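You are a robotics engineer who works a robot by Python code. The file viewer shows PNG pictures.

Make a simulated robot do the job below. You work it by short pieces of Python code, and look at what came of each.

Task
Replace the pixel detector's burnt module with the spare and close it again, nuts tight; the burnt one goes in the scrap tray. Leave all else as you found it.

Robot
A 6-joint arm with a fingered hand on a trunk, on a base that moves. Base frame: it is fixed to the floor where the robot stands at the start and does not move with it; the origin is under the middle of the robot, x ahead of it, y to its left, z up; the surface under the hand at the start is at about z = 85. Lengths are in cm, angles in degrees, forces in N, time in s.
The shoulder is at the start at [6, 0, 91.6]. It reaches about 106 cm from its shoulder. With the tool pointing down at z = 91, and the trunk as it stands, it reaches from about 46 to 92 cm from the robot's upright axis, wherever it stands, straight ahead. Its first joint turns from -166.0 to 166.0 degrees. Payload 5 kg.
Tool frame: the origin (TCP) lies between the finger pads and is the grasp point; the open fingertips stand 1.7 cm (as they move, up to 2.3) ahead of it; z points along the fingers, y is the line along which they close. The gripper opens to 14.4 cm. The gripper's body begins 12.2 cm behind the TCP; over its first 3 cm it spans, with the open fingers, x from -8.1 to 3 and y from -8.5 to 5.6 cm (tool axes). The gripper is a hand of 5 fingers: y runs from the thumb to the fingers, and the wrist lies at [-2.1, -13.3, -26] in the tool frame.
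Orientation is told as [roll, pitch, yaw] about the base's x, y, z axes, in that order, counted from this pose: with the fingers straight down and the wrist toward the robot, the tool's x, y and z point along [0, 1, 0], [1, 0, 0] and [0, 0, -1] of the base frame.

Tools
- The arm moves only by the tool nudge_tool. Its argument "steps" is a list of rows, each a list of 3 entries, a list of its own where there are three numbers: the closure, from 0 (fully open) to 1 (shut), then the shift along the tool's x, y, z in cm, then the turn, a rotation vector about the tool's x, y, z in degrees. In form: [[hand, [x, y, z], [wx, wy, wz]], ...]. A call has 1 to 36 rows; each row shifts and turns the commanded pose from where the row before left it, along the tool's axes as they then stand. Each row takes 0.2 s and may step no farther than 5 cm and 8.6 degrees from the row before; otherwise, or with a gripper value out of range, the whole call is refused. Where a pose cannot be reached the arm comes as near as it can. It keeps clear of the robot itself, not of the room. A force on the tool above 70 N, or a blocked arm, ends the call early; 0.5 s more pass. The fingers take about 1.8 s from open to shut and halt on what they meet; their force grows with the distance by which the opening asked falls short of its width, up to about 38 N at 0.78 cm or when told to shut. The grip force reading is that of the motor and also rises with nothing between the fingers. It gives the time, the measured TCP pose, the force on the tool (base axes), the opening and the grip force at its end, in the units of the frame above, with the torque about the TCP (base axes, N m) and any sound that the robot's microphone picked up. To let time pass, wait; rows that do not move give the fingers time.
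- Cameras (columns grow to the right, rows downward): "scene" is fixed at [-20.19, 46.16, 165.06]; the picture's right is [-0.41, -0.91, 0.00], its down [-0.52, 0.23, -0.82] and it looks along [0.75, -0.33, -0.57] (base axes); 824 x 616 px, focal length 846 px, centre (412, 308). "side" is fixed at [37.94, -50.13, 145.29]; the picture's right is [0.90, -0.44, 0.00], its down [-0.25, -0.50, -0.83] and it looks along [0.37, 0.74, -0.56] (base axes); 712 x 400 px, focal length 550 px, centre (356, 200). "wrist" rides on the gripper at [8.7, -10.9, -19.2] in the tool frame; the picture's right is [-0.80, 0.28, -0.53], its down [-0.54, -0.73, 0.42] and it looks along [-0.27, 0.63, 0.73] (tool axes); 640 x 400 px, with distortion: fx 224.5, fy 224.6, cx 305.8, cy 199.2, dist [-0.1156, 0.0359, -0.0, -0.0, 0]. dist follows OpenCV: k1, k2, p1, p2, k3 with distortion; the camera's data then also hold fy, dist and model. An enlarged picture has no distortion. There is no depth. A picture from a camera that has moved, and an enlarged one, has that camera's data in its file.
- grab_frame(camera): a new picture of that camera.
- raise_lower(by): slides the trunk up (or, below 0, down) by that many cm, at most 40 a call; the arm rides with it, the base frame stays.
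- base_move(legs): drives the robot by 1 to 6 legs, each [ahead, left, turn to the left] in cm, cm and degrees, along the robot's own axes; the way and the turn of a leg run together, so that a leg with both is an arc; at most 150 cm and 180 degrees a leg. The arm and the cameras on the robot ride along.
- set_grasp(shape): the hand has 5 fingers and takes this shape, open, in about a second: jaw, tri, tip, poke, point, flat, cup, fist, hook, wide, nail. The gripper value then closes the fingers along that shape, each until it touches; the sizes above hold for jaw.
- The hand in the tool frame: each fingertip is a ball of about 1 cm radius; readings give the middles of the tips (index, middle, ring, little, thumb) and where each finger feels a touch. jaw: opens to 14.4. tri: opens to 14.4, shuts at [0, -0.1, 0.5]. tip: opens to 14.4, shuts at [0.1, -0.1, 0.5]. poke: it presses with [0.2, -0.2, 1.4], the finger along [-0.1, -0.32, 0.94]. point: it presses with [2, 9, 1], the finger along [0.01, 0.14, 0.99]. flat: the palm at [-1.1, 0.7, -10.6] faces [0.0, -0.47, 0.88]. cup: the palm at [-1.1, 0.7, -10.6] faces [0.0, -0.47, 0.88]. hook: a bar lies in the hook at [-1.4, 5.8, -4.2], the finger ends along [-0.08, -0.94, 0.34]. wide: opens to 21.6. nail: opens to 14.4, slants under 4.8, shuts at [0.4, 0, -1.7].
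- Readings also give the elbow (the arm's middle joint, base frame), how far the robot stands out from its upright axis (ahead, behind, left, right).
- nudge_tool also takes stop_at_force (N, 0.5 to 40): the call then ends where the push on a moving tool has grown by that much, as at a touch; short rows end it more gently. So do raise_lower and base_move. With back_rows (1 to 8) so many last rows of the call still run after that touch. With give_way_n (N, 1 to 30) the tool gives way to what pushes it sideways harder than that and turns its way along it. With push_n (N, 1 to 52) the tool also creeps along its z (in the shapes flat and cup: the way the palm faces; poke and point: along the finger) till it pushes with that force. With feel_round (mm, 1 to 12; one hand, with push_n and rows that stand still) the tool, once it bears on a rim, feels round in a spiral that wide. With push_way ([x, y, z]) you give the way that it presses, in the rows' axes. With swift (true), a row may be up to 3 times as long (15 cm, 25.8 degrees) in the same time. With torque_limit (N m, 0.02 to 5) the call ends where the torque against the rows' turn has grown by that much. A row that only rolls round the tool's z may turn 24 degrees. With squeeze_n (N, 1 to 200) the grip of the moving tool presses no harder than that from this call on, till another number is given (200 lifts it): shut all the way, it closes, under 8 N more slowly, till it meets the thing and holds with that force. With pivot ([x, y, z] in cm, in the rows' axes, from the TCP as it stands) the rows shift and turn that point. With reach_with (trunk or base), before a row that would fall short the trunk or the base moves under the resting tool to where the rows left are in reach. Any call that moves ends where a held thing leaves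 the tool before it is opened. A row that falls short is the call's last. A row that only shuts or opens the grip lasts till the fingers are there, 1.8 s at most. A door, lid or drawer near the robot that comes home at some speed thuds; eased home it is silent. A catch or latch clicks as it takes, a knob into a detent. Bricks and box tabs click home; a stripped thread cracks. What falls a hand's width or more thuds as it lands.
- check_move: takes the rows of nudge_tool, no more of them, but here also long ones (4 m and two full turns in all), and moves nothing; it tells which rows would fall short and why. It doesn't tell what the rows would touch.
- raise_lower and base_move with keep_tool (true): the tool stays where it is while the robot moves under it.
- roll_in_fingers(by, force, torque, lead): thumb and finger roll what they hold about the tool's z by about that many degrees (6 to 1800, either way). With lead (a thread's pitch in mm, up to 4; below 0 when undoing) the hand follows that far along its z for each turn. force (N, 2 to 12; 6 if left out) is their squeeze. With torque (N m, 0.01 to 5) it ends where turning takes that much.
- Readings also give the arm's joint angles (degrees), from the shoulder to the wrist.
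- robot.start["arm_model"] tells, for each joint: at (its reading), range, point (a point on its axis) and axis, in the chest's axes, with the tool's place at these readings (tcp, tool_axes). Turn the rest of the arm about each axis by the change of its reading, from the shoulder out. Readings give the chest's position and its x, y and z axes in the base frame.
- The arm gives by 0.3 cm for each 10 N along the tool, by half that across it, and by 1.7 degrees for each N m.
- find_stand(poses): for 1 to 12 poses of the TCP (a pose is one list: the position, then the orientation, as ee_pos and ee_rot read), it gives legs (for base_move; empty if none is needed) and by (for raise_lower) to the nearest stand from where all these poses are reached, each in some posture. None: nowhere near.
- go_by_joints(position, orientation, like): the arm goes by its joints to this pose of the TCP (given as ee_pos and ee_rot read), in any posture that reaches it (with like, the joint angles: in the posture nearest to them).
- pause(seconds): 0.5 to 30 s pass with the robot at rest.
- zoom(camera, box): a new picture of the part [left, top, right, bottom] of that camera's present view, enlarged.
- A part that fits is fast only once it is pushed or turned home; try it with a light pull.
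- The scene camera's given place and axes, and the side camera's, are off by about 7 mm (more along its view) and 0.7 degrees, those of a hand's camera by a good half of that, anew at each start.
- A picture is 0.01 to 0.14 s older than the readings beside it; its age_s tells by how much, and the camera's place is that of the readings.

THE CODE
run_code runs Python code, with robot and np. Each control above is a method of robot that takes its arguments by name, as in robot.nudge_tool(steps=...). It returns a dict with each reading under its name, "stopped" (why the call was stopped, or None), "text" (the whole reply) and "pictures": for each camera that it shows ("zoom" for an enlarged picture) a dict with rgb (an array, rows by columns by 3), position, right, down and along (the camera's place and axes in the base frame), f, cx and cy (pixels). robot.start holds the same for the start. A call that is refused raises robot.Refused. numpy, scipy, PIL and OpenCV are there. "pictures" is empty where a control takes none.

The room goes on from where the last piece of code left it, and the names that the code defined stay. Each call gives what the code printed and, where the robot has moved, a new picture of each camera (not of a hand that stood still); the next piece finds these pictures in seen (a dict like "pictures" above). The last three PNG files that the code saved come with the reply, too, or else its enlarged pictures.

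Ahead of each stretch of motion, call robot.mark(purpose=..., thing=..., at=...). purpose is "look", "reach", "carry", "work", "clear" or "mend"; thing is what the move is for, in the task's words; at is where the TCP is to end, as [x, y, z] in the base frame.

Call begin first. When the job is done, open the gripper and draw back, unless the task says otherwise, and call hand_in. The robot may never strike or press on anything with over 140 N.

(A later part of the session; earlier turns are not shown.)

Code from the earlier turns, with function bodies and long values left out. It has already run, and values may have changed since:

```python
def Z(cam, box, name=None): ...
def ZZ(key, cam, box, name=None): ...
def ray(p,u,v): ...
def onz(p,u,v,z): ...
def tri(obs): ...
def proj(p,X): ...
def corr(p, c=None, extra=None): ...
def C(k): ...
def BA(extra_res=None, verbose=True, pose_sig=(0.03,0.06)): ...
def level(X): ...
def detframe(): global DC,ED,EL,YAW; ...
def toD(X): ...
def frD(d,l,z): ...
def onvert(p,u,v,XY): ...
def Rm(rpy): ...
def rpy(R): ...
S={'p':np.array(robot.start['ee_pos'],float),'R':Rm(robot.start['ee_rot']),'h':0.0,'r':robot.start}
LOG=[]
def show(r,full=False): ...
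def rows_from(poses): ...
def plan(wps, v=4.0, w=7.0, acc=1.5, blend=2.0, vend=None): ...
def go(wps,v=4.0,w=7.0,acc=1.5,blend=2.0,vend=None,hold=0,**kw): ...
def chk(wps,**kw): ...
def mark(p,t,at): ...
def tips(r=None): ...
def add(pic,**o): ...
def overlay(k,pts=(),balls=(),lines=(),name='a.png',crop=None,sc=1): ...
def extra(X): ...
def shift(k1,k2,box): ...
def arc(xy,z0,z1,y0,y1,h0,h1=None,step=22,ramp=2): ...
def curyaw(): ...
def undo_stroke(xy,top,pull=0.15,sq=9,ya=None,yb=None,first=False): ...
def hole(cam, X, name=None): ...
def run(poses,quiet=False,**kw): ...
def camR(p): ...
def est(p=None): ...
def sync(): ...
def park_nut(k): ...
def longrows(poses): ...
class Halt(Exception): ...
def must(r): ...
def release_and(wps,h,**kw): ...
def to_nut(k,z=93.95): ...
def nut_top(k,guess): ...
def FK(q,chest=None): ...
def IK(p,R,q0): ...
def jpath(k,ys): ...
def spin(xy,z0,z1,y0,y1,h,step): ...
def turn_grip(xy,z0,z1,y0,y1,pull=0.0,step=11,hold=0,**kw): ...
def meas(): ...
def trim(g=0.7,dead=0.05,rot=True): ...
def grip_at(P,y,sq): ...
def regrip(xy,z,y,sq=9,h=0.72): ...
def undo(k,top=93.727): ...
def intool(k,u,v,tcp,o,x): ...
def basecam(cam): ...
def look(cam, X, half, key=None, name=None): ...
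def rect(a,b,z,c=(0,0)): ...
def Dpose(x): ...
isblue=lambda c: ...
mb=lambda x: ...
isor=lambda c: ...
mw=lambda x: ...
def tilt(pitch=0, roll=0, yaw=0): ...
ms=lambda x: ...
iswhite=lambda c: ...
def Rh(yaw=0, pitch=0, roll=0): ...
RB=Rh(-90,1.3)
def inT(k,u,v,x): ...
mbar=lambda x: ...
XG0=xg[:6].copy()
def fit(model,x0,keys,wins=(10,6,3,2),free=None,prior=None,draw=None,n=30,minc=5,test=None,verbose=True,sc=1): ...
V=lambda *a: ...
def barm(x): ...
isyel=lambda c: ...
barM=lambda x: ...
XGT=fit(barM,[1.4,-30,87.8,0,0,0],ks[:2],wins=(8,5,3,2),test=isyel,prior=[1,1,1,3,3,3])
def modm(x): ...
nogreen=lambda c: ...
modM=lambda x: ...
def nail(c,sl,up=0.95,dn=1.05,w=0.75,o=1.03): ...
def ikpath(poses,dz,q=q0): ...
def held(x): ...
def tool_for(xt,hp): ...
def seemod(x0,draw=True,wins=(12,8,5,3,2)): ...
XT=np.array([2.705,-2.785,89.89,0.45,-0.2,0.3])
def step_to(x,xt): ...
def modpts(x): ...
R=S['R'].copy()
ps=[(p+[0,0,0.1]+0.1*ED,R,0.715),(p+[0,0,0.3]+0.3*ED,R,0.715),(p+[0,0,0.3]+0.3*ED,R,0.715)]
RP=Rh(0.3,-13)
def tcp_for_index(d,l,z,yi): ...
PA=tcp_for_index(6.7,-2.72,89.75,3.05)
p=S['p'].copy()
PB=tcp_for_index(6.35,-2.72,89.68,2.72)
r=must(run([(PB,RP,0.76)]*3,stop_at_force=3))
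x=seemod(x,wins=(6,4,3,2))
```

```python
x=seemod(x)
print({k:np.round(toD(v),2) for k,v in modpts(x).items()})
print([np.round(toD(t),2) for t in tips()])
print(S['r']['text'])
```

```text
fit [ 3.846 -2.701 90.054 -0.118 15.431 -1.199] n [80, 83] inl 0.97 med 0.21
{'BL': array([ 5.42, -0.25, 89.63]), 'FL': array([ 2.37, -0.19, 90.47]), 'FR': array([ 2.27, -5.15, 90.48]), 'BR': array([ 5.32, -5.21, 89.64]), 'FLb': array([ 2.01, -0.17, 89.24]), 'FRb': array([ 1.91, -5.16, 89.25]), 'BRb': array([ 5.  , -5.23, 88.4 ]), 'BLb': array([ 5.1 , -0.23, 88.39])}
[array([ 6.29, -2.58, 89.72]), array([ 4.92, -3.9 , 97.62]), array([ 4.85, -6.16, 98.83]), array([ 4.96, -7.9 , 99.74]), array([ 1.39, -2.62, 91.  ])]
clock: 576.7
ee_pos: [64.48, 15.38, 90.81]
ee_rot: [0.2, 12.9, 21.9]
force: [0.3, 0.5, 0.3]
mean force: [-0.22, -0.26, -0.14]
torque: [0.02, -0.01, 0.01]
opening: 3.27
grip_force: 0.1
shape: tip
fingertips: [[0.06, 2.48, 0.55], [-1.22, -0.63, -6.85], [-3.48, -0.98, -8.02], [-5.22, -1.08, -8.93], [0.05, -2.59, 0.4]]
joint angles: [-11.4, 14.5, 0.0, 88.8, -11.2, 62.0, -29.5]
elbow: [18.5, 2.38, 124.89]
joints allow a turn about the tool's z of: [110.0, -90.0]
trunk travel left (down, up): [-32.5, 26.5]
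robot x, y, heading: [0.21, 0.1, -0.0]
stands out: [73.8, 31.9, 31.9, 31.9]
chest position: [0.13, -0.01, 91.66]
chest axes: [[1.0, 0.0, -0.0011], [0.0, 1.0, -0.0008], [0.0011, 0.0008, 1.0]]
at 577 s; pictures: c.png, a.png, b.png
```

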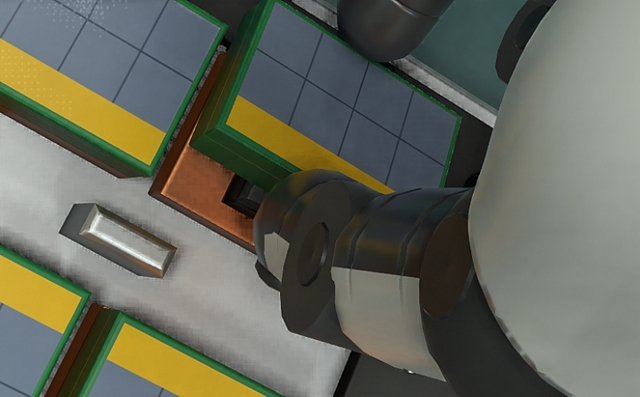

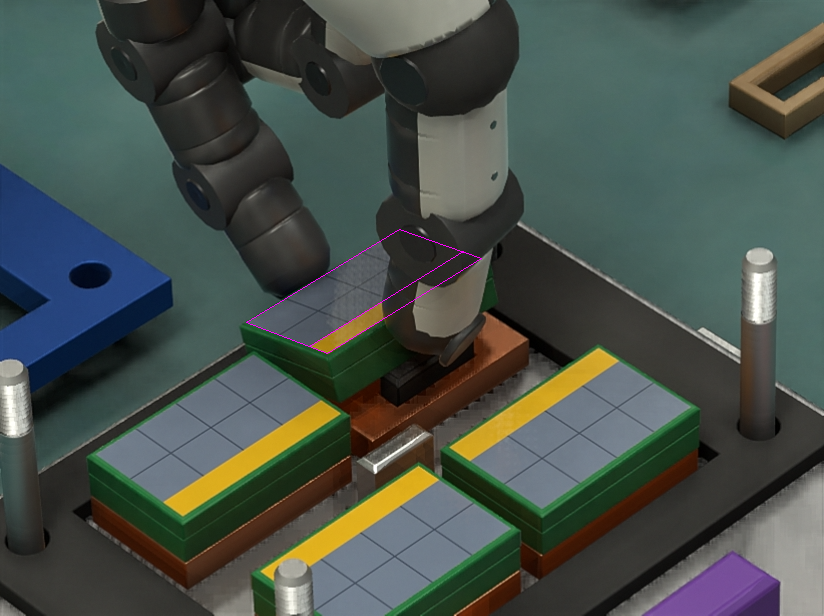

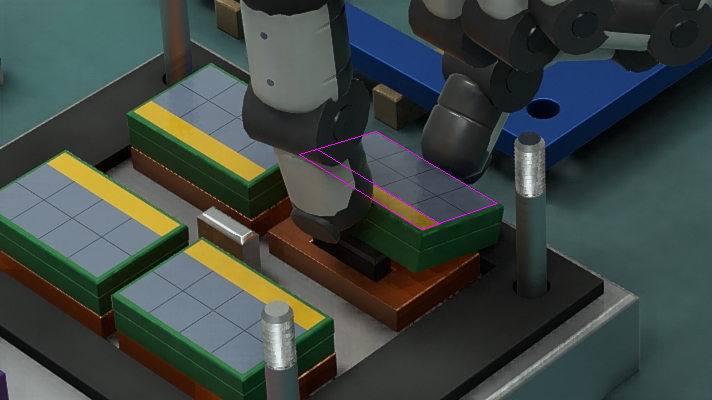

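```python
p=toD(S['p']); tgt=frD(p[0]-0.7,p[1]-0.08,p[2])
mark('mend','spare module',tgt)
r=go([(tgt,None,None)],v=0.15,acc=0.1,stop_at_force=3,hold=1)
x=seemod(x+np.array([-0.6,0,0.1,0,-3,0]),wins=(20,12,8,5,3,2))
print({k:np.round(toD(v),2) for k,v in modpts(x).items()})
print([np.round(toD(t),2) for t in tips()])
```

```text
t 578.2 pos [63.75, 14.96, 90.93] D [ 3.167 -2.777 90.93 ] rot [0.2, 12.8, 21.8] F [0.2, 0.0, -0.1] T [-0.02, -0.03, -0.03] open 3.61 grip 0.2 stopped None
   | joints allow a turn about the tool's z of: [110.0, -90.0]
   err [0.012 0.087 0.102]
fit [ 3.285 -2.788 90.174  0.267 13.956 -0.504] n [93, 104] inl 0.92 med 0.25
{'BL': array([ 4.84, -0.32, 89.8 ]), 'FL': array([ 1.78, -0.29, 90.57]), 'FR': array([ 1.73, -5.25, 90.54]), 'BR': array([ 4.79, -5.28, 89.78]), 'FLb': array([ 1.45, -0.27, 89.33]), 'FRb': array([ 1.4 , -5.27, 89.31]), 'BRb': array([ 4.5 , -5.29, 88.53]), 'BLb': array([ 4.55, -0.29, 88.56])}
[array([ 5.73, -2.74, 89.8 ]), array([ 4.1 , -3.98, 97.61]), array([ 3.97, -6.29, 98.9 ]), array([ 4.03, -7.97, 99.73]), array([ 0.27, -2.8 , 91.21])]
at 578 s; pictures: scene, wrist, side, c.png, a.png, b.png
```

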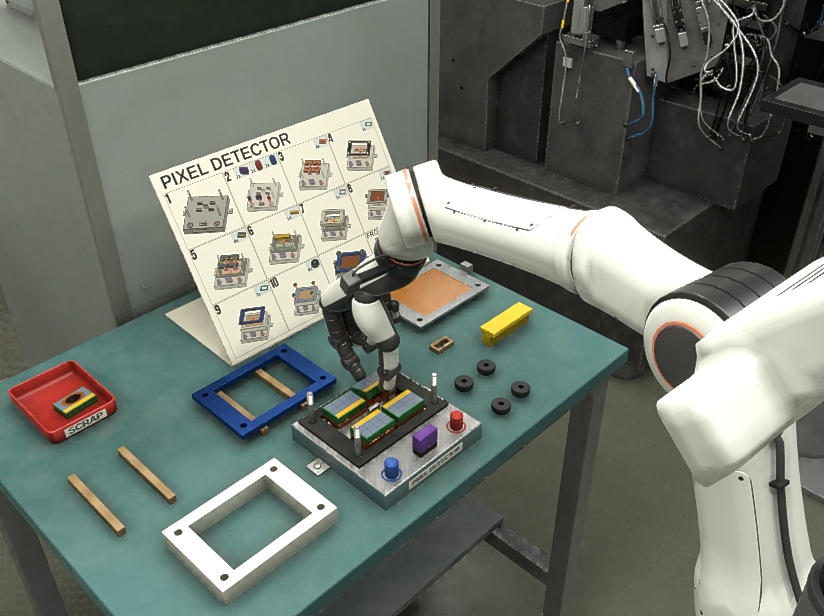

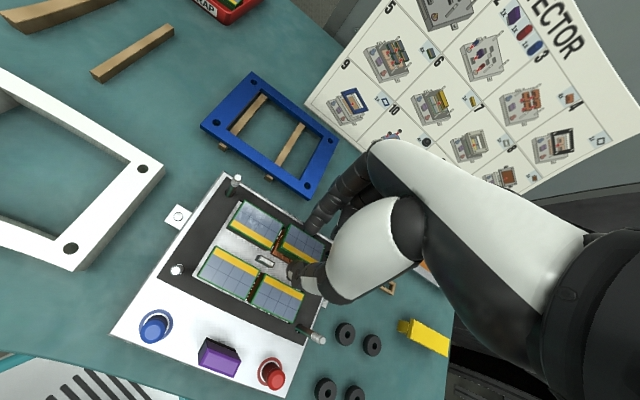

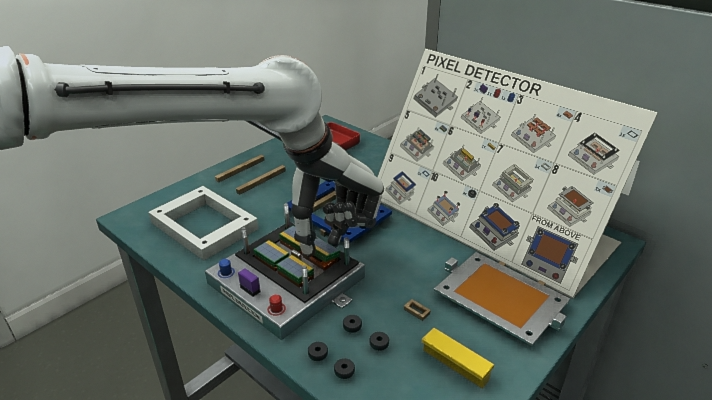

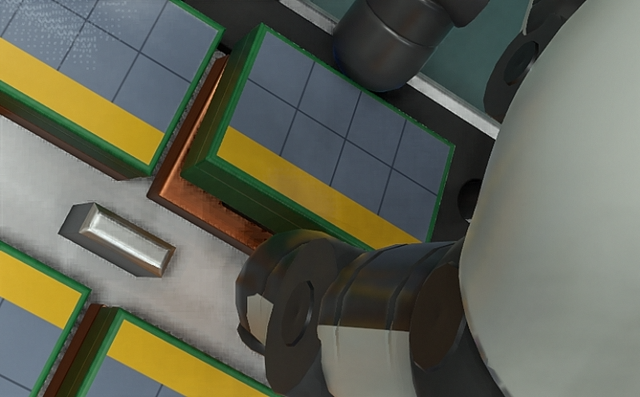

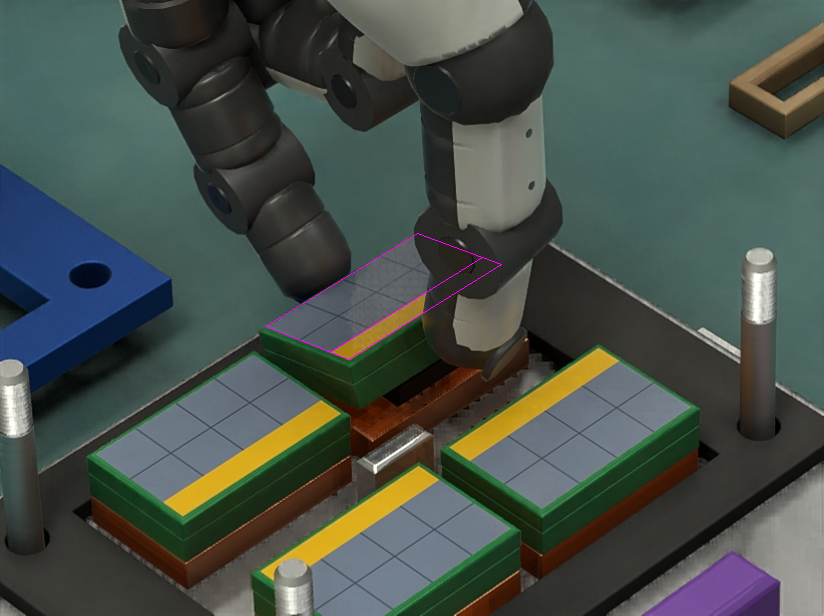

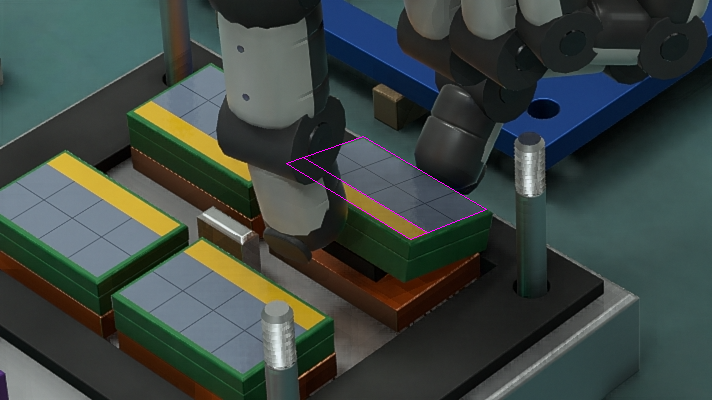

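```python
p=toD(S['p']); tgt=frD(p[0]-0.33,p[1],p[2])
mark('mend','spare module',tgt)
r=go([(tgt,None,None)],v=0.08,acc=0.1,stop_at_force=3,hold=1)
x1=seemod(x+np.array([-0.33,0,0.0,0,0,0]),wins=(20,12,8,5,3,2))
x2=fit(modM,XT,['sF','dF'],wins=(12,8,5,3,2),test=nogreen)
print({k:np.round(toD(v),2) for k,v in modpts(x1).items()})
print([np.round(toD(t),2) for t in tips()])
```

```text
t 579.7 pos [63.43, 14.85, 90.69] D [ 2.829 -2.762 90.69 ] rot [0.2, 12.9, 21.9] F [0.0, 0.5, -0.2] T [0.03, 0.0, 0.0] open 3.61 grip 0.0 stopped None
   | joints allow a turn about the tool's z of: [120.0, -90.0]
   err [-0.001  0.098 -0.138]
fit [ 3.26  -2.761 89.866  1.622  6.602  1.211] n [30, 65] inl 0.83 med 0.27
fit [ 2.746 -2.801 89.892  0.561 -0.466 -0.161] n [79, 92] inl 0.96 med 0.22
{'BL': array([ 4.79, -0.25, 89.75]), 'FL': array([ 1.65, -0.32, 90.12]), 'FR': array([ 1.74, -5.27, 89.98]), 'BR': array([ 4.87, -5.21, 89.61]), 'FLb': array([ 1.48, -0.26, 88.85]), 'FRb': array([ 1.57, -5.26, 88.71]), 'BRb': array([ 4.75, -5.19, 88.34]), 'BLb': array([ 4.66, -0.2 , 88.48])}
[array([ 5.39, -2.72, 89.56]), array([ 3.78, -3.96, 97.37]), array([ 3.65, -6.28, 98.66]), array([ 3.72, -7.95, 99.49]), array([-0.07, -2.79, 90.97])]
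at 580 s; pictures: scene, wrist, side, c.png, a.png, b.png
```

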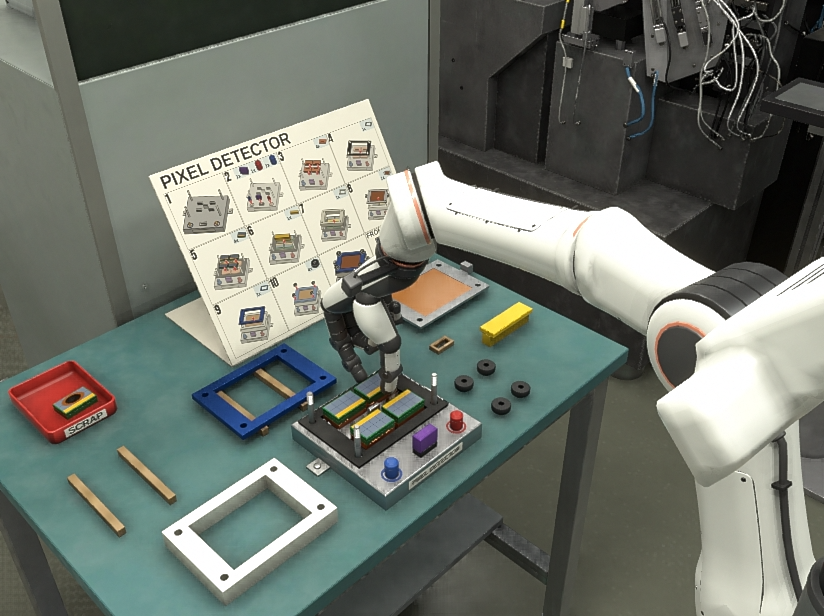

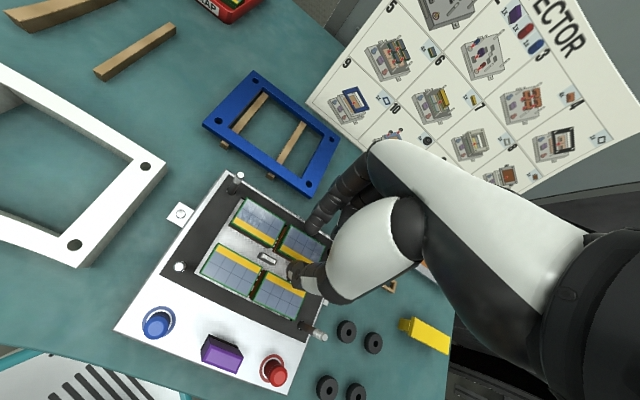

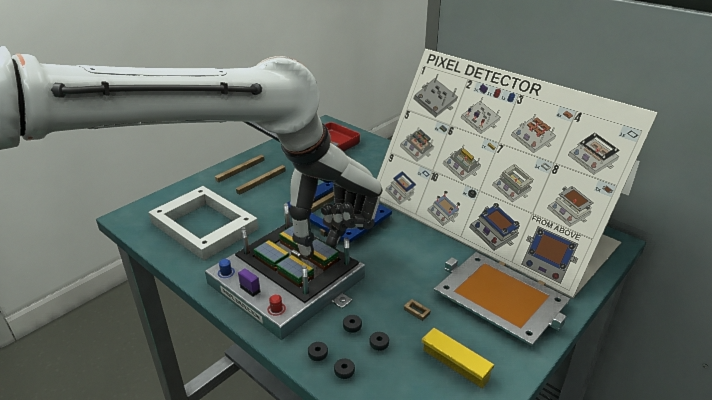

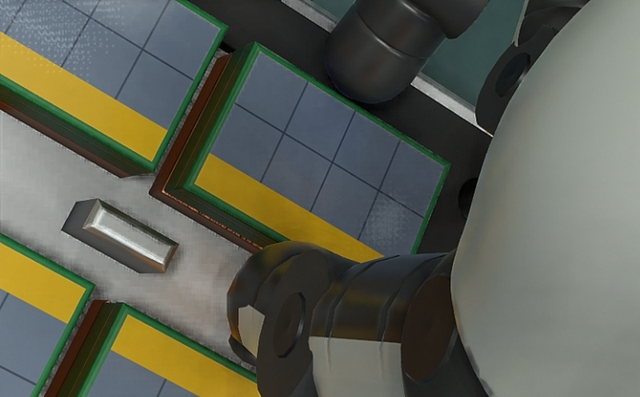

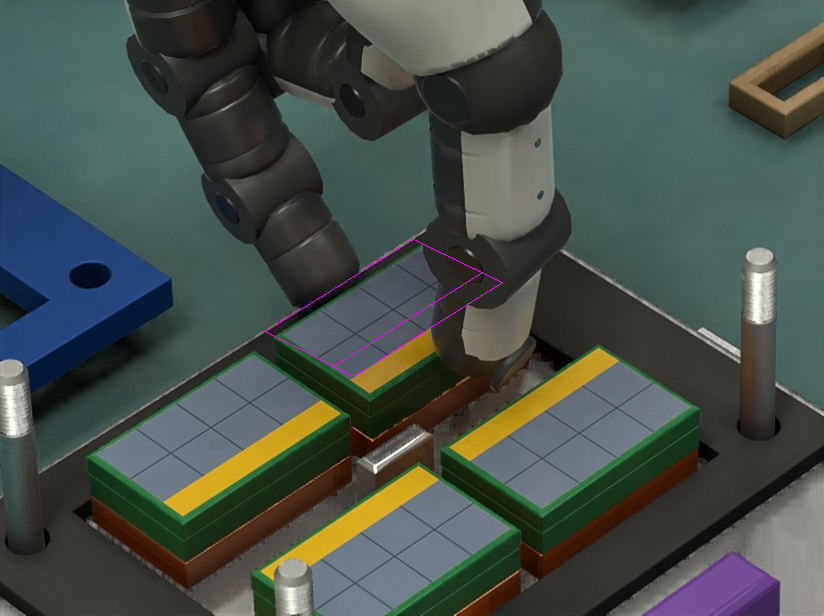

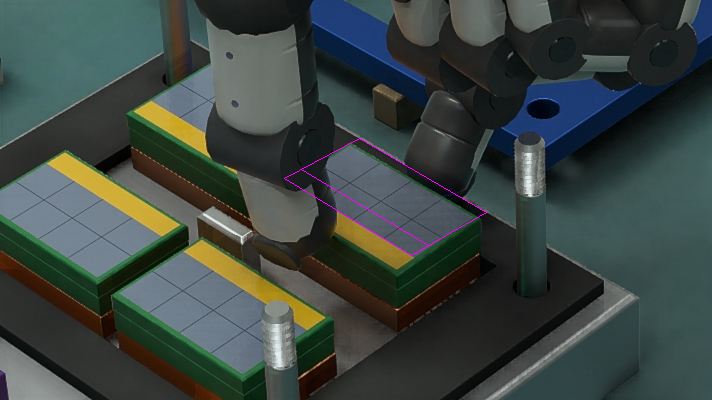

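```python
print(S['r']['text'][-400:])
XS=fit(modM,x2,['sF','dF'],wins=(5,3,2),test=nogreen,draw=['a.png','b.png'])
for g in ([2.7,2.8,89.89,0,0,0],[-2.7,2.8,89.89,0,0,180],[-2.7,-2.8,89.89,0,0,180]):
    fit(modM,g,['sF','dF'],wins=(5,3,2),test=nogreen)
print(XGT,XG0)
look('scene',frD(*XGT[:3]),8,key='sG');look('side',frD(*XGT[:3]),8,key='dG')
xg=fit(barM,XGT,['sG','dG'],wins=(8,5,3,2),test=isyel,draw=['c.png','d.png'])
```

```text
0.02, -2.89, 0.37]]
joint angles: [-11.1, 12.8, 0.0, 91.0, -10.8, 61.5, -29.8]
elbow: [17.46, 2.25, 125.17]
joints allow a turn about the tool's z of: [120.0, -90.0]
trunk travel left (down, up): [-32.5, 26.5]
robot x, y, heading: [0.21, 0.1, -0.0]
stands out: [72.8, 31.9, 31.9, 31.9]
chest position: [0.13, -0.01, 91.66]
chest axes: [[1.0, 0.0, -0.0011], [0.0, 1.0, -0.0007], [0.0011, 0.0007, 1.0]]
fit [ 2.745 -2.802 89.893  0.533 -0.461 -0.172] n [79, 92] inl 0.96 med 0.21
fit [ 2.718  2.812 89.885  0.62   0.104  0.491] n [148, 63] inl 0.91 med 0.22
fit [ -2.705   2.809  89.891  -0.462  -0.449 180.306] n [115, 136] inl 0.86 med 0.44
fit [ -2.753  -2.786  89.887  -0.567  -0.091 180.335] n [148, 132] inl 0.96 med 0.30
[  1.421 -29.924  87.826   0.23   -0.139   0.217] [ 0.02   0.007 90.617  0.142 -0.24   0.19 ]
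fit [  1.408 -29.939  87.815   0.285   0.053  -0.069] n [205, 177] inl 1.00 med 0.20
at 580 s; pictures: b.png, c.png, d.png
```

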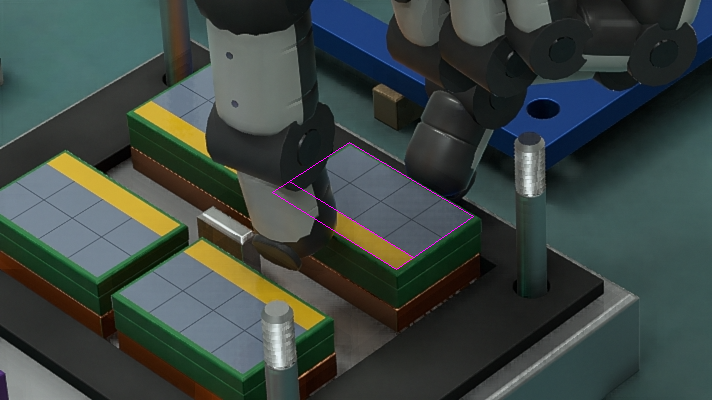

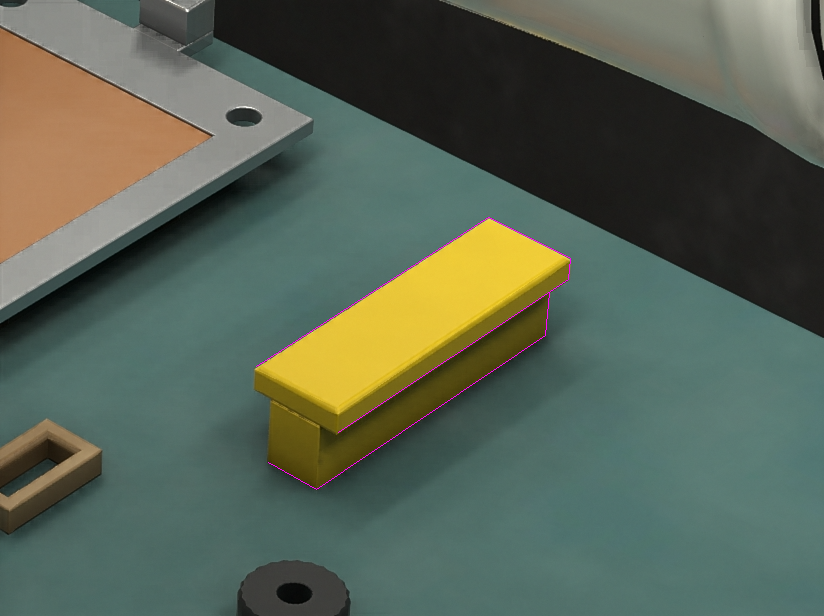

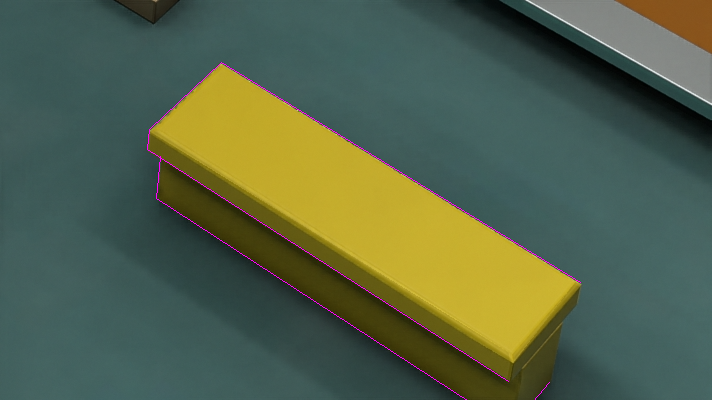

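```python
for i,r in enumerate(LOG):
    if r['clock']>400:
        p=toD(r['ee_pos'])
        snd=[l for l in r['text'].split('\n') if any(w in l for w in('sound','touch','pop','click'))]
        print(i,r['clock'],np.round(p,2),r['ee_rot'],r['shape'],r['opening'],r['grip_force'],r['force'],r['stopped'],snd)
```

```text
, -1.32, 0.38]]']
88 417.4 [-4.38  7.1  94.28] [-0.1, 0.1, -105.8] tip 3.95 0.0 [0.0, 0.7, -1.0] None []
89 418.3 [-4.53  7.   94.37] [0.0, 0.1, -105.5] tip 1.72 6.6 [-0.1, -0.6, 1.4] None ['touch: [[-0.1, 1.33, 0.62], -, -, -, [0.21, -1.43, 0.48]]']
90 425.4 [-4.55  7.06 94.47] [0.1, -0.5, 128.5] tip 2.11 9.3 [-2.9, 0.4, -2.6] None ['touch: [[0.0, 1.26, 0.62], -, -, -, [0.14, -1.37, 0.37]]']
91 431.8 [-4.55  7.13 94.34] [0.0, 0.0, -71.7] tip 3.95 0.0 [-0.1, 0.2, 0.3] None []
92 433.5 [-4.45  6.93 94.4 ] [0.0, -0.1, -71.7] tip 2.45 9.4 [0.4, -3.1, -0.7] None ['touch: [[0.0, 1.4, 0.66], -, -, -, [0.0, -1.5, 0.37]]']
93 437.6 [-4.43  7.01 94.65] [0.1, 0.0, 30.6] tip 2.52 4.3 [0.5, -0.5, 0.4] None ['touch: [[-0.06, 1.27, 0.57], -, -, -, [0.0, -1.47, 0.43]]']
94 441.5 [ -2.86 -14.95  86.73] [0.1, -0.2, 22.1] tip 2.16 9.5 [1.2, -0.2, 4.6] None ['touch: [[0.09, 1.59, 1.0], -, -, -, [0.13, -1.54, 0.43]]']
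95 445.3 [ 0.32  0.02 98.  ] [0.1, 0.1, 22.1] tip 4.3 0.1 [0.4, 0.1, -0.3] None []
96 446.2 [ 0.32  0.01 98.  ] [0.2, 0.1, 22.1] tri 13.25 0.1 [-0.1, -0.4, -0.5] None []
97 452.9 [-0.09  0.28 92.45] [0.2, 0.1, 21.6] tri 13.72 0.1 [-0.4, -1.2, -1.3] None []
98 455.2 [ 0.27  0.2  92.35] [0.2, 0.1, 21.6] tri 11.49 12.0 [-1.2, -0.8, -0.7] None ['touch: [[1.15, 5.94, 0.59], [-1.21, 5.85, 0.6], -, -, [-0.01, -6.11, 0.22]]']
99 457.0 [ 0.18  0.09 94.76] [0.1, 0.1, 21.6] tri 11.47 12.3 [-0.2, -0.5, -1.9] None ['touch: [[1.26, 5.91, 0.62], [-1.25, 5.88, 0.61], -, -, [0.04, -6.1, 0.22]]']
100 460.3 [16.38  6.42 87.73] [0.2, 0.2, 21.6] tri 11.74 12.3 [-0.1, -0.3, -2.1] None ['touch: [[1.17, 6.01, 0.62], [-1.18, 6.09, 0.67], -, -, [0.05, -6.09, 0.37]]']
101 461.5 [16.12  6.22 87.27] [0.2, 0.1, 21.6] tri 11.7 11.7 [1.1, 1.0, 2.7] None ['touch: [[1.2, 6.02, 0.61], [-1.21, 5.96, 0.64], -, -, [-0.03, -5.99, 0.3]]']
102 466.8 [ 0.24  0.12 93.17] [0.2, -0.7, 21.6] tri 13.18 0.0 [-0.2, -0.4, 0.4] None []
103 467.8 [-0.02  0.1  91.65] [0.1, -0.9, 21.6] tri 13.1 0.1 [0.3, 0.1, -0.2] None []
104 469.7 [-0.    0.11 91.7 ] [0.2, -0.9, 21.5] tri 11.79 9.8 [-0.7, -0.5, 0.9] None ['touch: [[1.35, 5.95, 0.47], [-1.13, 5.87, 0.67], -, -, [0.03, -6.12, 0.36]]']
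105 471.0 [ 0.04  0.03 92.31] [0.1, -0.7, 21.6] tri 11.74 10.2 [0.0, -0.1, -1.6] None ['touch: [[1.35, 5.9, 0.65], [-1.23, 5.92, 0.59], -, -, [0.04, -6.1, 0.25]]']
106 472.6 [ 0.05  0.08 94.63] [0.1, -0.7, 21.6] tri 12.05 10.1 [1.0, -0.1, -3.4] None ['touch: [[1.21, 6.04, 0.51], [-1.06, 5.88, 0.66], -, -, [0.12, -5.95, 0.37]]']
107 477.3 [ 16.24 -27.9   88.1 ] [0.1, -0.8, 21.5] tri 11.85 9.9 [0.3, 0.3, -1.6] None ['touch: [[1.18, 5.93, 0.6], [-1.21, 6.04, 0.68], -, -, [0.02, -5.99, 0.32]]']
108 479.1 [ 16.41 -28.22  86.92] [0.1, -0.8, 21.5] tri 11.76 10.3 [-0.3, 0.2, -1.4] None ['touch: [[1.15, 6.0, 0.62], [-1.17, 6.01, 0.64], -, -, [0.07, -6.01, 0.28]]']
109 484.0 [ 0.27  0.33 92.94] [0.0, -0.9, 21.5] tri 12.98 0.1 [0.8, -0.6, 0.5] None []
110 485.4 [ 0.29  0.05 90.78] [0.2, -0.7, 21.4] tri 12.98 0.0 [0.8, -0.2, -0.4] None []
111 487.5 [ 0.23 -0.06 90.84] [0.0, -0.9, 21.6] tri 11.85 16.1 [0.1, 0.4, -0.3] None ['touch: [[1.23, 5.77, 0.6], [-1.17, 5.8, 0.52], -, -, [0.06, -6.16, 0.2]]']
112 490.6 [ 0.04  0.02 96.64] [0.1, -0.8, 21.5] tri 11.88 16.5 [0.1, 0.4, -3.2] None ['touch: [[1.19, 5.71, 0.59], [-1.19, 5.69, 0.64], -, -, [-0.07, -6.16, 0.19]]']
113 494.9 [-2.14 22.5  87.62] [0.2, -0.9, 21.9] tri 11.86 15.5 [0.7, 0.8, -2.3] None ['touch: [[1.15, 5.73, 0.65], [-1.3, 5.72, 0.5], -, -, [0.03, -6.38, 0.15]]']
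114 496.2 [-2.25 22.5  87.58] [0.2, -0.9, 21.8] tri 11.86 15.5 [1.1, -0.1, 2.0] None ['touch: [[1.13, 5.74, 0.61], [-1.33, 5.84, 0.51], -, -, [0.02, -6.17, 0.28]]']
115 501.6 [ 0.09  0.1  97.96] [0.1, -1.1, -68.4] tri 13.27 0.1 [-0.2, 0.3, -0.1] None []
116 502.5 [ 0.1   0.11 97.96] [0.0, -1.1, -68.3] nail 12.89 0.1 [0.1, 0.2, 1.0] None []
117 504.6 [ 0.11  0.26 93.77] [0.0, -1.1, -68.3] nail 11.18 0.1 [-0.2, 0.0, 0.1] None []
118 506.5 [ 0.06 -0.05 90.48] [0.0, -1.1, -68.3] nail 11.18 0.1 [1.1, 0.2, 0.0] None []
119 509.1 [ 0.09 -0.1  90.48] [-0.1, -1.2, -68.4] nail 9.09 19.9 [-1.5, -0.2, 0.6] None ['touch: [[0.0, 4.7, 0.67], -, -, -, [0.04, -4.86, 0.53]]']
120 512.1 [ 0.22 -0.22 93.23] [0.0, -1.4, -68.4] nail 9.15 19.4 [-0.7, 0.4, -0.5] None ['touch: [[0.03, 4.65, 0.56], -, -, -, [0.11, -4.89, 0.51]]', 'heard: pop']
121 516.3 [  1.24 -30.1   87.8 ] [0.0, -1.2, -68.3] nail 9.15 20.1 [0.3, 0.7, -1.1] None ['touch: [[-0.01, 4.74, 0.58], -, -, -, [0.0, -4.87, 0.48]]']
122 517.4 [  1.32 -29.98  87.69] [0.1, -1.2, -68.3] nail 9.15 20.3 [0.4, -0.5, -0.9] None ['touch: [[0.03, 4.66, 0.57], -, -, -, [0.04, -4.96, 0.52]]']
123 522.9 [ 2.5  -2.83 93.93] [-0.3, 0.0, 22.0] nail 3.95 0.1 [-0.5, -0.2, 0.0] None []
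124 523.8 [ 2.5  -2.85 93.94] [-0.3, 0.0, 22.0] tip 13.5 0.0 [0.2, 0.1, -0.4] None []
125 534.2 [ 3.13 -3.02 91.92] [-0.3, 0.0, 22.0] tip 3.65 0.2 [-0.6, 0.6, 0.4] None []
126 536.6 [ 3.1  -2.83 90.29] [-0.3, 0.0, 22.0] tip 3.64 0.1 [-0.4, 0.1, -1.2] None ['touch: [-, -, -, -, [0.03, -2.52, 0.48]]']
127 538.3 [ 2.9  -2.8  90.33] [-0.3, 0.0, 22.0] tip 2.78 16.5 [3.0, 2.2, 1.0] None ['touch: [[0.12, 1.32, 0.6], -, -, -, [0.02, -1.86, 0.48]]']
128 539.2 [ 2.86 -2.79 90.36] [-0.3, 0.0, 22.0] tip 2.78 16.1 [4.1, 2.1, -0.4] None ['touch: [[0.14, 1.27, 0.62], -, -, -, [0.03, -1.81, 0.53]]']
129 540.2 [ 2.85 -2.88 90.36] [-0.2, 0.0, 22.0] tip 2.79 15.7 [3.5, 1.9, -1.1] None ['touch: [[0.02, 1.4, 0.65], -, -, -, [0.01, -1.79, 0.61]]']
130 541.4 [ 2.92 -2.68 90.71] [-0.3, 0.0, 22.0] tip 2.56 16.4 [2.4, -0.1, -0.7] None ['touch: [[0.08, 1.27, 0.62], -, -, -, [0.03, -1.95, 0.74]]']
131 543.3 [ 2.86 -2.76 92.3 ] [-0.3, 0.0, 22.0] tip 2.73 10.1 [-0.5, -0.4, -0.2] None ['touch: [[0.09, 1.31, 0.55], -, -, -, [0.05, -1.9, 0.69]]']
132 545.6 [  2.89  -2.91 106.38] [0.1, 0.0, 21.6] tip 2.73 9.8 [-0.2, 0.4, -0.6] None ['touch: [[0.07, 1.3, 0.61], -, -, -, [0.19, -1.91, 0.71]]']
133 550.4 [33.56 26.09 87.47] [-0.2, -6.2, 29.6] tip 2.73 10.1 [0.0, -0.6, 0.1] None ['touch: [[0.12, 1.27, 0.61], -, -, -, [0.14, -1.85, 0.81]]']
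134 555.6 [18.78 19.61 88.56] [0.0, -0.5, 106.7] tip 4.21 0.0 [-0.8, -0.1, -0.1] None []
135 558.0 [18.93 19.59 86.82] [0.0, -1.4, 106.9] tip 4.28 0.0 [0.0, -1.0, 1.6] stopped in row 9: the force on the tool changed by as much as was asked; the commanded pose now lies on the row's line, as far along as the tool got ['touch: [-, -, -, -, [0.5, -3.73, 1.73]]']
136 560.4 [18.96 19.53 86.83] [0.0, -1.5, 107.0] tip 2.82 9.3 [0.5, 0.0, 0.7] None ['touch: [[0.04, 1.49, 0.68], -, -, -, [-0.07, -1.73, 0.83]]']
137 561.8 [18.97 19.63 88.34] [-0.1, -1.5, 107.0] tip 2.81 9.0 [0.1, 0.0, -1.2] None ['touch: [[0.08, 1.44, 0.77], -, -, -, [-0.02, -1.66, 0.69]]']
138 565.7 [  2.55  -3.08 107.63] [0.2, -1.2, 22.0] tip 2.97 8.6 [-0.4, 0.1, -0.5] None ['touch: [[0.16, 1.55, 0.83], -, -, -, [0.0, -1.64, 0.71]]']
139 567.9 [ 2.61 -3.12 93.62] [0.2, -1.1, 22.0] tip 2.72 9.5 [0.5, -0.1, -0.2] None ['touch: [[-0.01, 1.58, 0.83], -, -, -, [0.08, -1.64, 0.74]]']
140 569.2 [ 2.79 -3.16 92.17] [0.1, -1.2, 22.0] tip 2.72 8.9 [0.8, -0.5, -0.2] None ['touch: [[0.04, 1.58, 0.84], -, -, -, [0.06, -1.6, 0.75]]']
141 570.4 [ 2.53 -2.78 91.39] [0.1, -2.3, 22.0] tip 2.79 9.0 [-0.4, 0.2, -0.4] None ['touch: [[-0.02, 1.52, 0.95], -, -, -, [-0.03, -1.68, 0.68]]']
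142 572.3 [ 2.91 -2.71 90.97] [0.0, -2.8, 22.6] tip 2.76 9.1 [-0.4, 0.6, 2.0] stopped in row 7: the force on the tool changed by as much as was asked; the commanded pose now lies on the row's line, as far along as the tool got ['touch: [[-0.5, 1.8, 1.51], -, -, -, [-0.04, -1.08, 0.53]]']
143 573.6 [ 3.   -2.83 91.24] [0.0, -2.6, 22.5] tip 4.01 0.0 [-0.7, -0.1, 0.5] None []
144 575.6 [ 3.87 -2.74 91.  ] [0.2, 12.9, 21.9] tip 4.06 0.1 [0.2, 0.5, 0.3] None []
145 576.7 [ 4.   -2.66 90.81] [0.2, 12.9, 21.9] tip 3.27 0.1 [0.3, 0.5, 0.3] None []
146 578.2 [ 3.17 -2.78 90.93] [0.2, 12.8, 21.8] tip 3.61 0.2 [0.2, 0.0, -0.1] None []
147 579.7 [ 2.83 -2.76 90.69] [0.2, 12.9, 21.9] tip 3.61 0.0 [0.0, 0.5, -0.2] None []
at 580 s; pictures: none, as the robot has not moved
```

```python
XGT=xg.copy(); p=toD(S['p'])
tgt=frD(XGT[0],XGT[1],XGT[2]-0.12)
mark('reach','gold bar',tgt)
wps=[(frD(p[0]+0.2,p[1],93.0),None,0.74),(frD(p[0],p[1]-0.5,97.5),Rh(-10,-8),0.7),(frD(XGT[0],XGT[1],96.0),RB,0.225),(frD(XGT[0],XGT[1],89.6),RB,0.225)]
chk(wps,v=3.5,w=7,blend=2.0)
r=must(go(wps,v=3.5,w=7,blend=2.0,hold=1))
print(trim()); print([np.round(toD(t),2) for t in tips()])
look('scene',frD(*XGT[:3]),9,key='sG',name='a.png');look('side',frD(*XGT[:3]),9,key='dG',name='b.png')
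```

```text
18 rows: every row is in reach
fingertips at the last pose, as now bent (base frame): [[73.1, -13.3, 89.1], [70.7, -10.5, 96.3], [68.4, -11.0, 97.5], [66.8, -11.4, 98.3], [71.0, -8.1, 89.1]]
t 584.0 pos [72.0, -10.88, 89.53] D [  1.301 -29.838  89.53 ] rot [-0.1, -1.4, -68.0] F [0.3, 0.2, -0.3] T [0.06, -0.01, 0.0] open 11.14 grip 0.0 stopped None
   | joints allow a turn about the tool's z of: [50.0, -160.0]
   err [-0.137  0.055 -0.07 ]
(array([-0.17,  0.01, -0.08]), array([-0.14,  0.09,  0.31]))
[array([  1.34, -36.48,  89.08]), array([  0.13, -29.11,  96.25]), array([ -2.18, -28.67,  97.47]), array([ -3.85, -28.53,  98.3 ]), array([  1.25, -23.1 ,  88.98])]
at 584 s; pictures: scene, wrist, side, a.png, b.png
```

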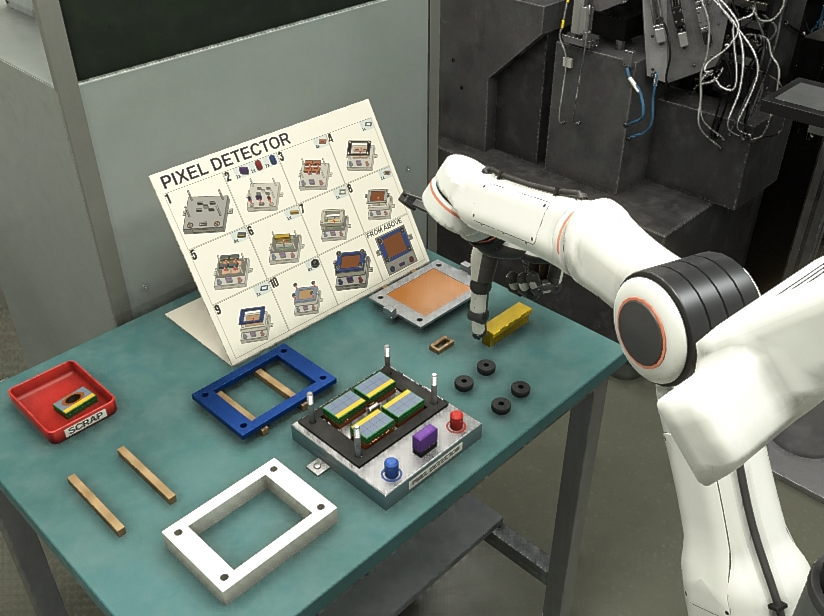

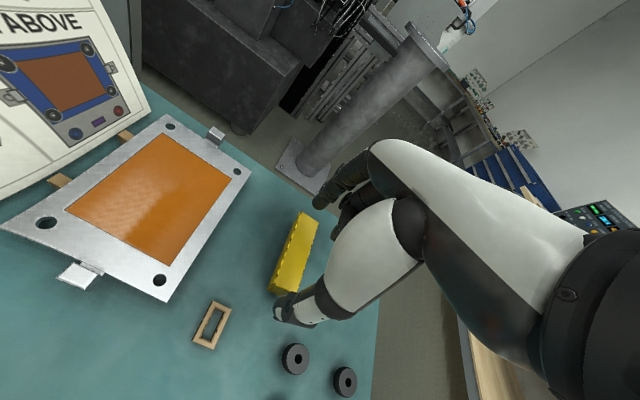

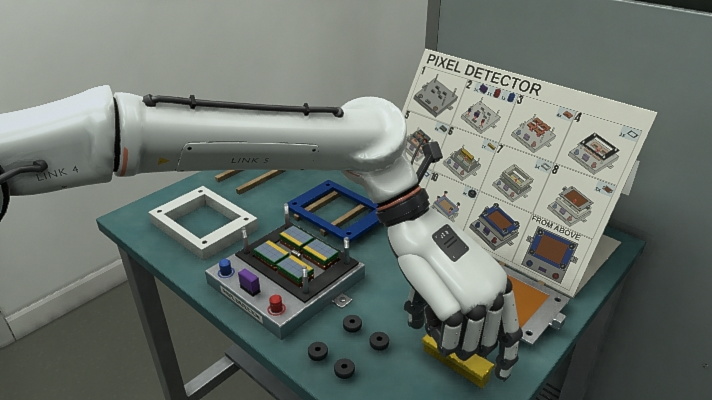

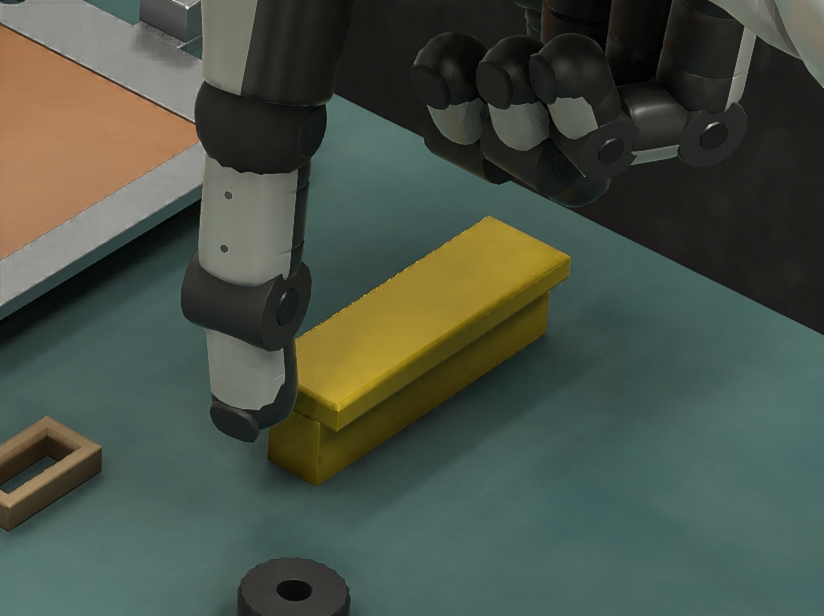

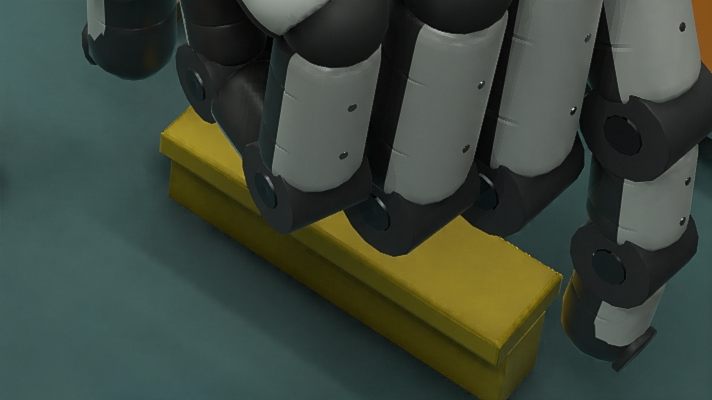

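```python
tgt=frD(XGT[0],XGT[1]-0.05,XGT[2]-0.12)
r=must(go([(tgt,RB,0.26)],v=1.0,acc=0.6,stop_at_force=8,hold=0))
S['h']=1.0
r=must(run([(S['p'],S['R'],1.0)]*3,squeeze_n=20))
print([np.round(toD(t),2) for t in tips()])
look('scene',frD(*XGT[:3]),9,key='sG');look('side',frD(*XGT[:3]),9,key='dG')
xg=fit(barM,XGT,['sG','dG'],wins=(8,5,3,2),test=isyel,draw=['a.png','b.png'])
```

```text
t 585.3 pos [72.02, -10.95, 87.67] D [  1.294 -29.911  87.67 ] rot [0.2, -0.9, -68.7] F [0.6, -0.5, -1.0] T [0.03, -0.02, 0.0] open 10.72 grip 0.0 stopped None
   | joints allow a turn about the tool's z of: [60.0, -160.0]
   err [-0.135  0.031 -0.025]
t 587.2 pos [72.02, -10.96, 87.69] D [  1.29 -29.92  87.69] rot [0.2, -0.9, -68.7] F [0.6, 0.1, -0.3] T [-0.02, 0.01, 0.01] open 9.06 grip 20.1 stopped None
   | mean force: [0.13, 0.07, 0.01]
   | touch: [[0.04, 4.84, 0.63], -, -, -, [-0.07, -4.77, 0.5]]
   | joints allow a turn about the tool's z of: [60.0, -160.0]
   err [-0.135  0.021 -0.005]
[array([  1.24, -35.29,  87.2 ]), array([  0.04, -29.29,  95.74]), array([ -2.28, -28.8 ,  96.7 ]), array([ -4.02, -28.83,  97.44]), array([  1.36, -24.29,  87.17])]
fit [  1.414 -29.855  87.823   0.25   -0.165   0.074] n [178, 101] inl 0.98 med 0.14
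at 587 s; pictures: scene, wrist, side, a.png, b.png
```

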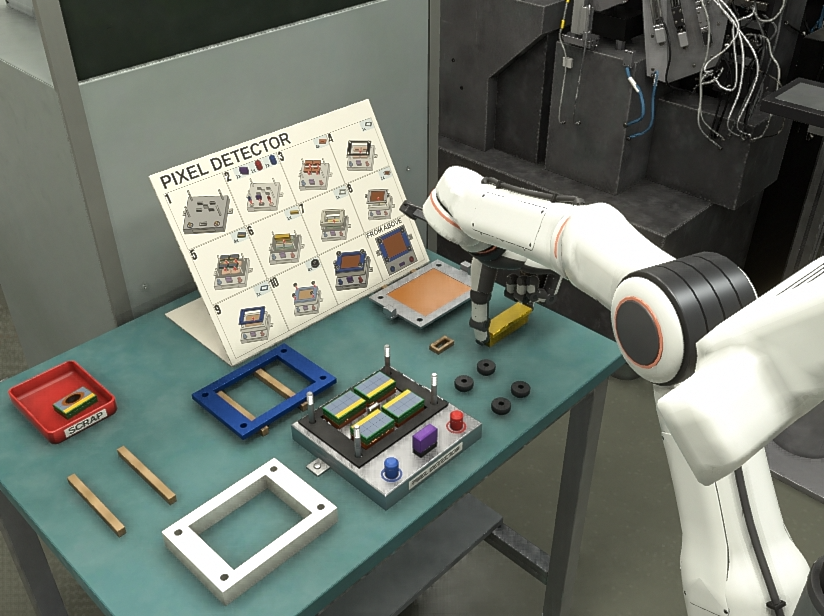

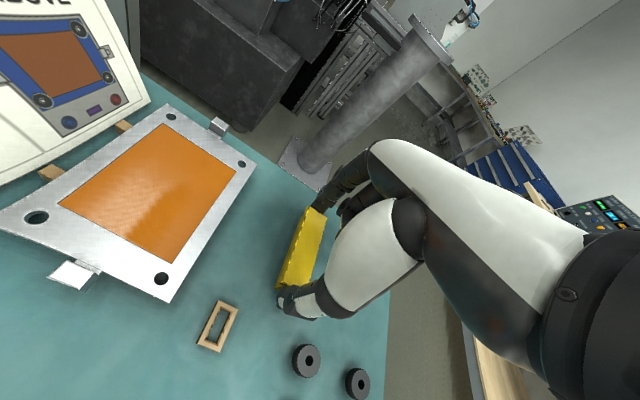

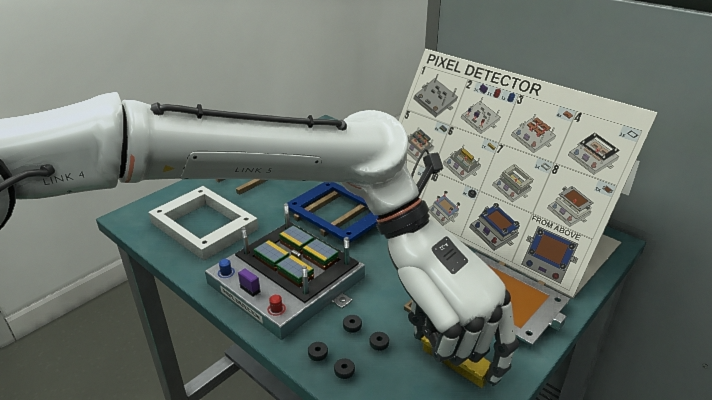

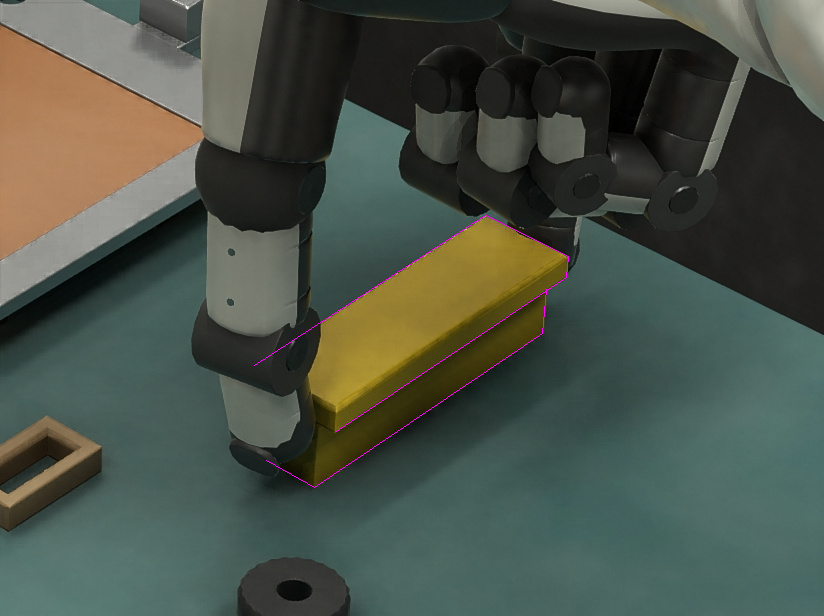

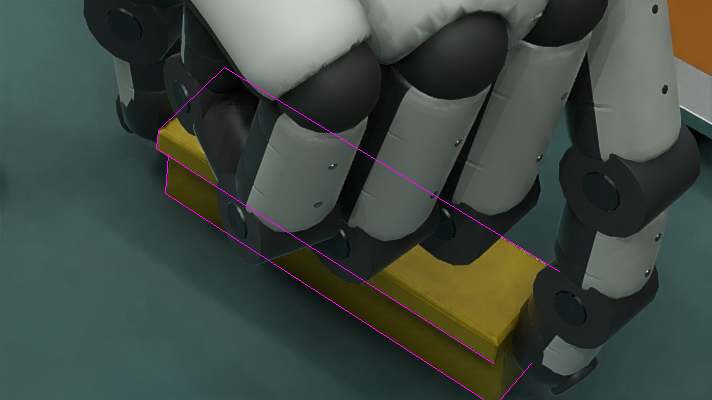

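```python
hp=held(xg); p=toD(S['p'])
xt=XG0.copy(); xt[3:]=[0.2,-0.1,0.15]; xt[2]=93.3
P1,R1=tool_for(xt,hp); print(toD(P1))
mark('carry','gold bar',P1-np.array([0,0,93.3-90.62]))
q=toD(P1)
wps=[(frD(p[0],p[1],94),None,None),(frD(0.8,-22,97.3),None,None),(frD(q[0],q[1]-1,97.3),R1,None),(P1,R1,None)]
r=must(go(wps,v=3.2,acc=1.0,blend=2.0,vend=0.6,hold=2))
def seebar(x0,draw=True):
    look('scene',frD(0,0,x0[2]-1.5),8,key='sG');look('side',frD(0,0,x0[2]-1.5),8,key='dG');look('wrist',frD(0,0,x0[2]-2),8,key='wG',name='c.png')
    return fit(barM,x0,['sG','dG'],wins=(12,8,5,3,2),test=isyel,draw=['a.png','b.png'] if draw else None)
xg=seebar(xt)
```

```text
[ 0.014 -0.127 93.172]
t 591.1 pos [60.05, 16.45, 93.23] D [ 0.278 -0.027 93.23 ] rot [0.0, -1.2, -68.6] F [0.2, -0.9, -0.7] T [-0.02, -0.01, 0.01] open 9.06 grip 19.7 stopped None
   | mean force: [0.25, 0.31, -0.89]
   | touch: [[0.0, 4.81, 0.66], -, -, -, [-0.04, -4.83, 0.55]]
   | joints allow a turn about the tool's z of: [50.0, -200.0]
   err [0.209 0.191 0.058]
fit [ 0.265  0.009 93.36  -0.114  0.077  0.004] n [179, 110] inl 0.97 med 0.19
at 591 s; pictures: scene, wrist, side, c.png, a.png, b.png
```

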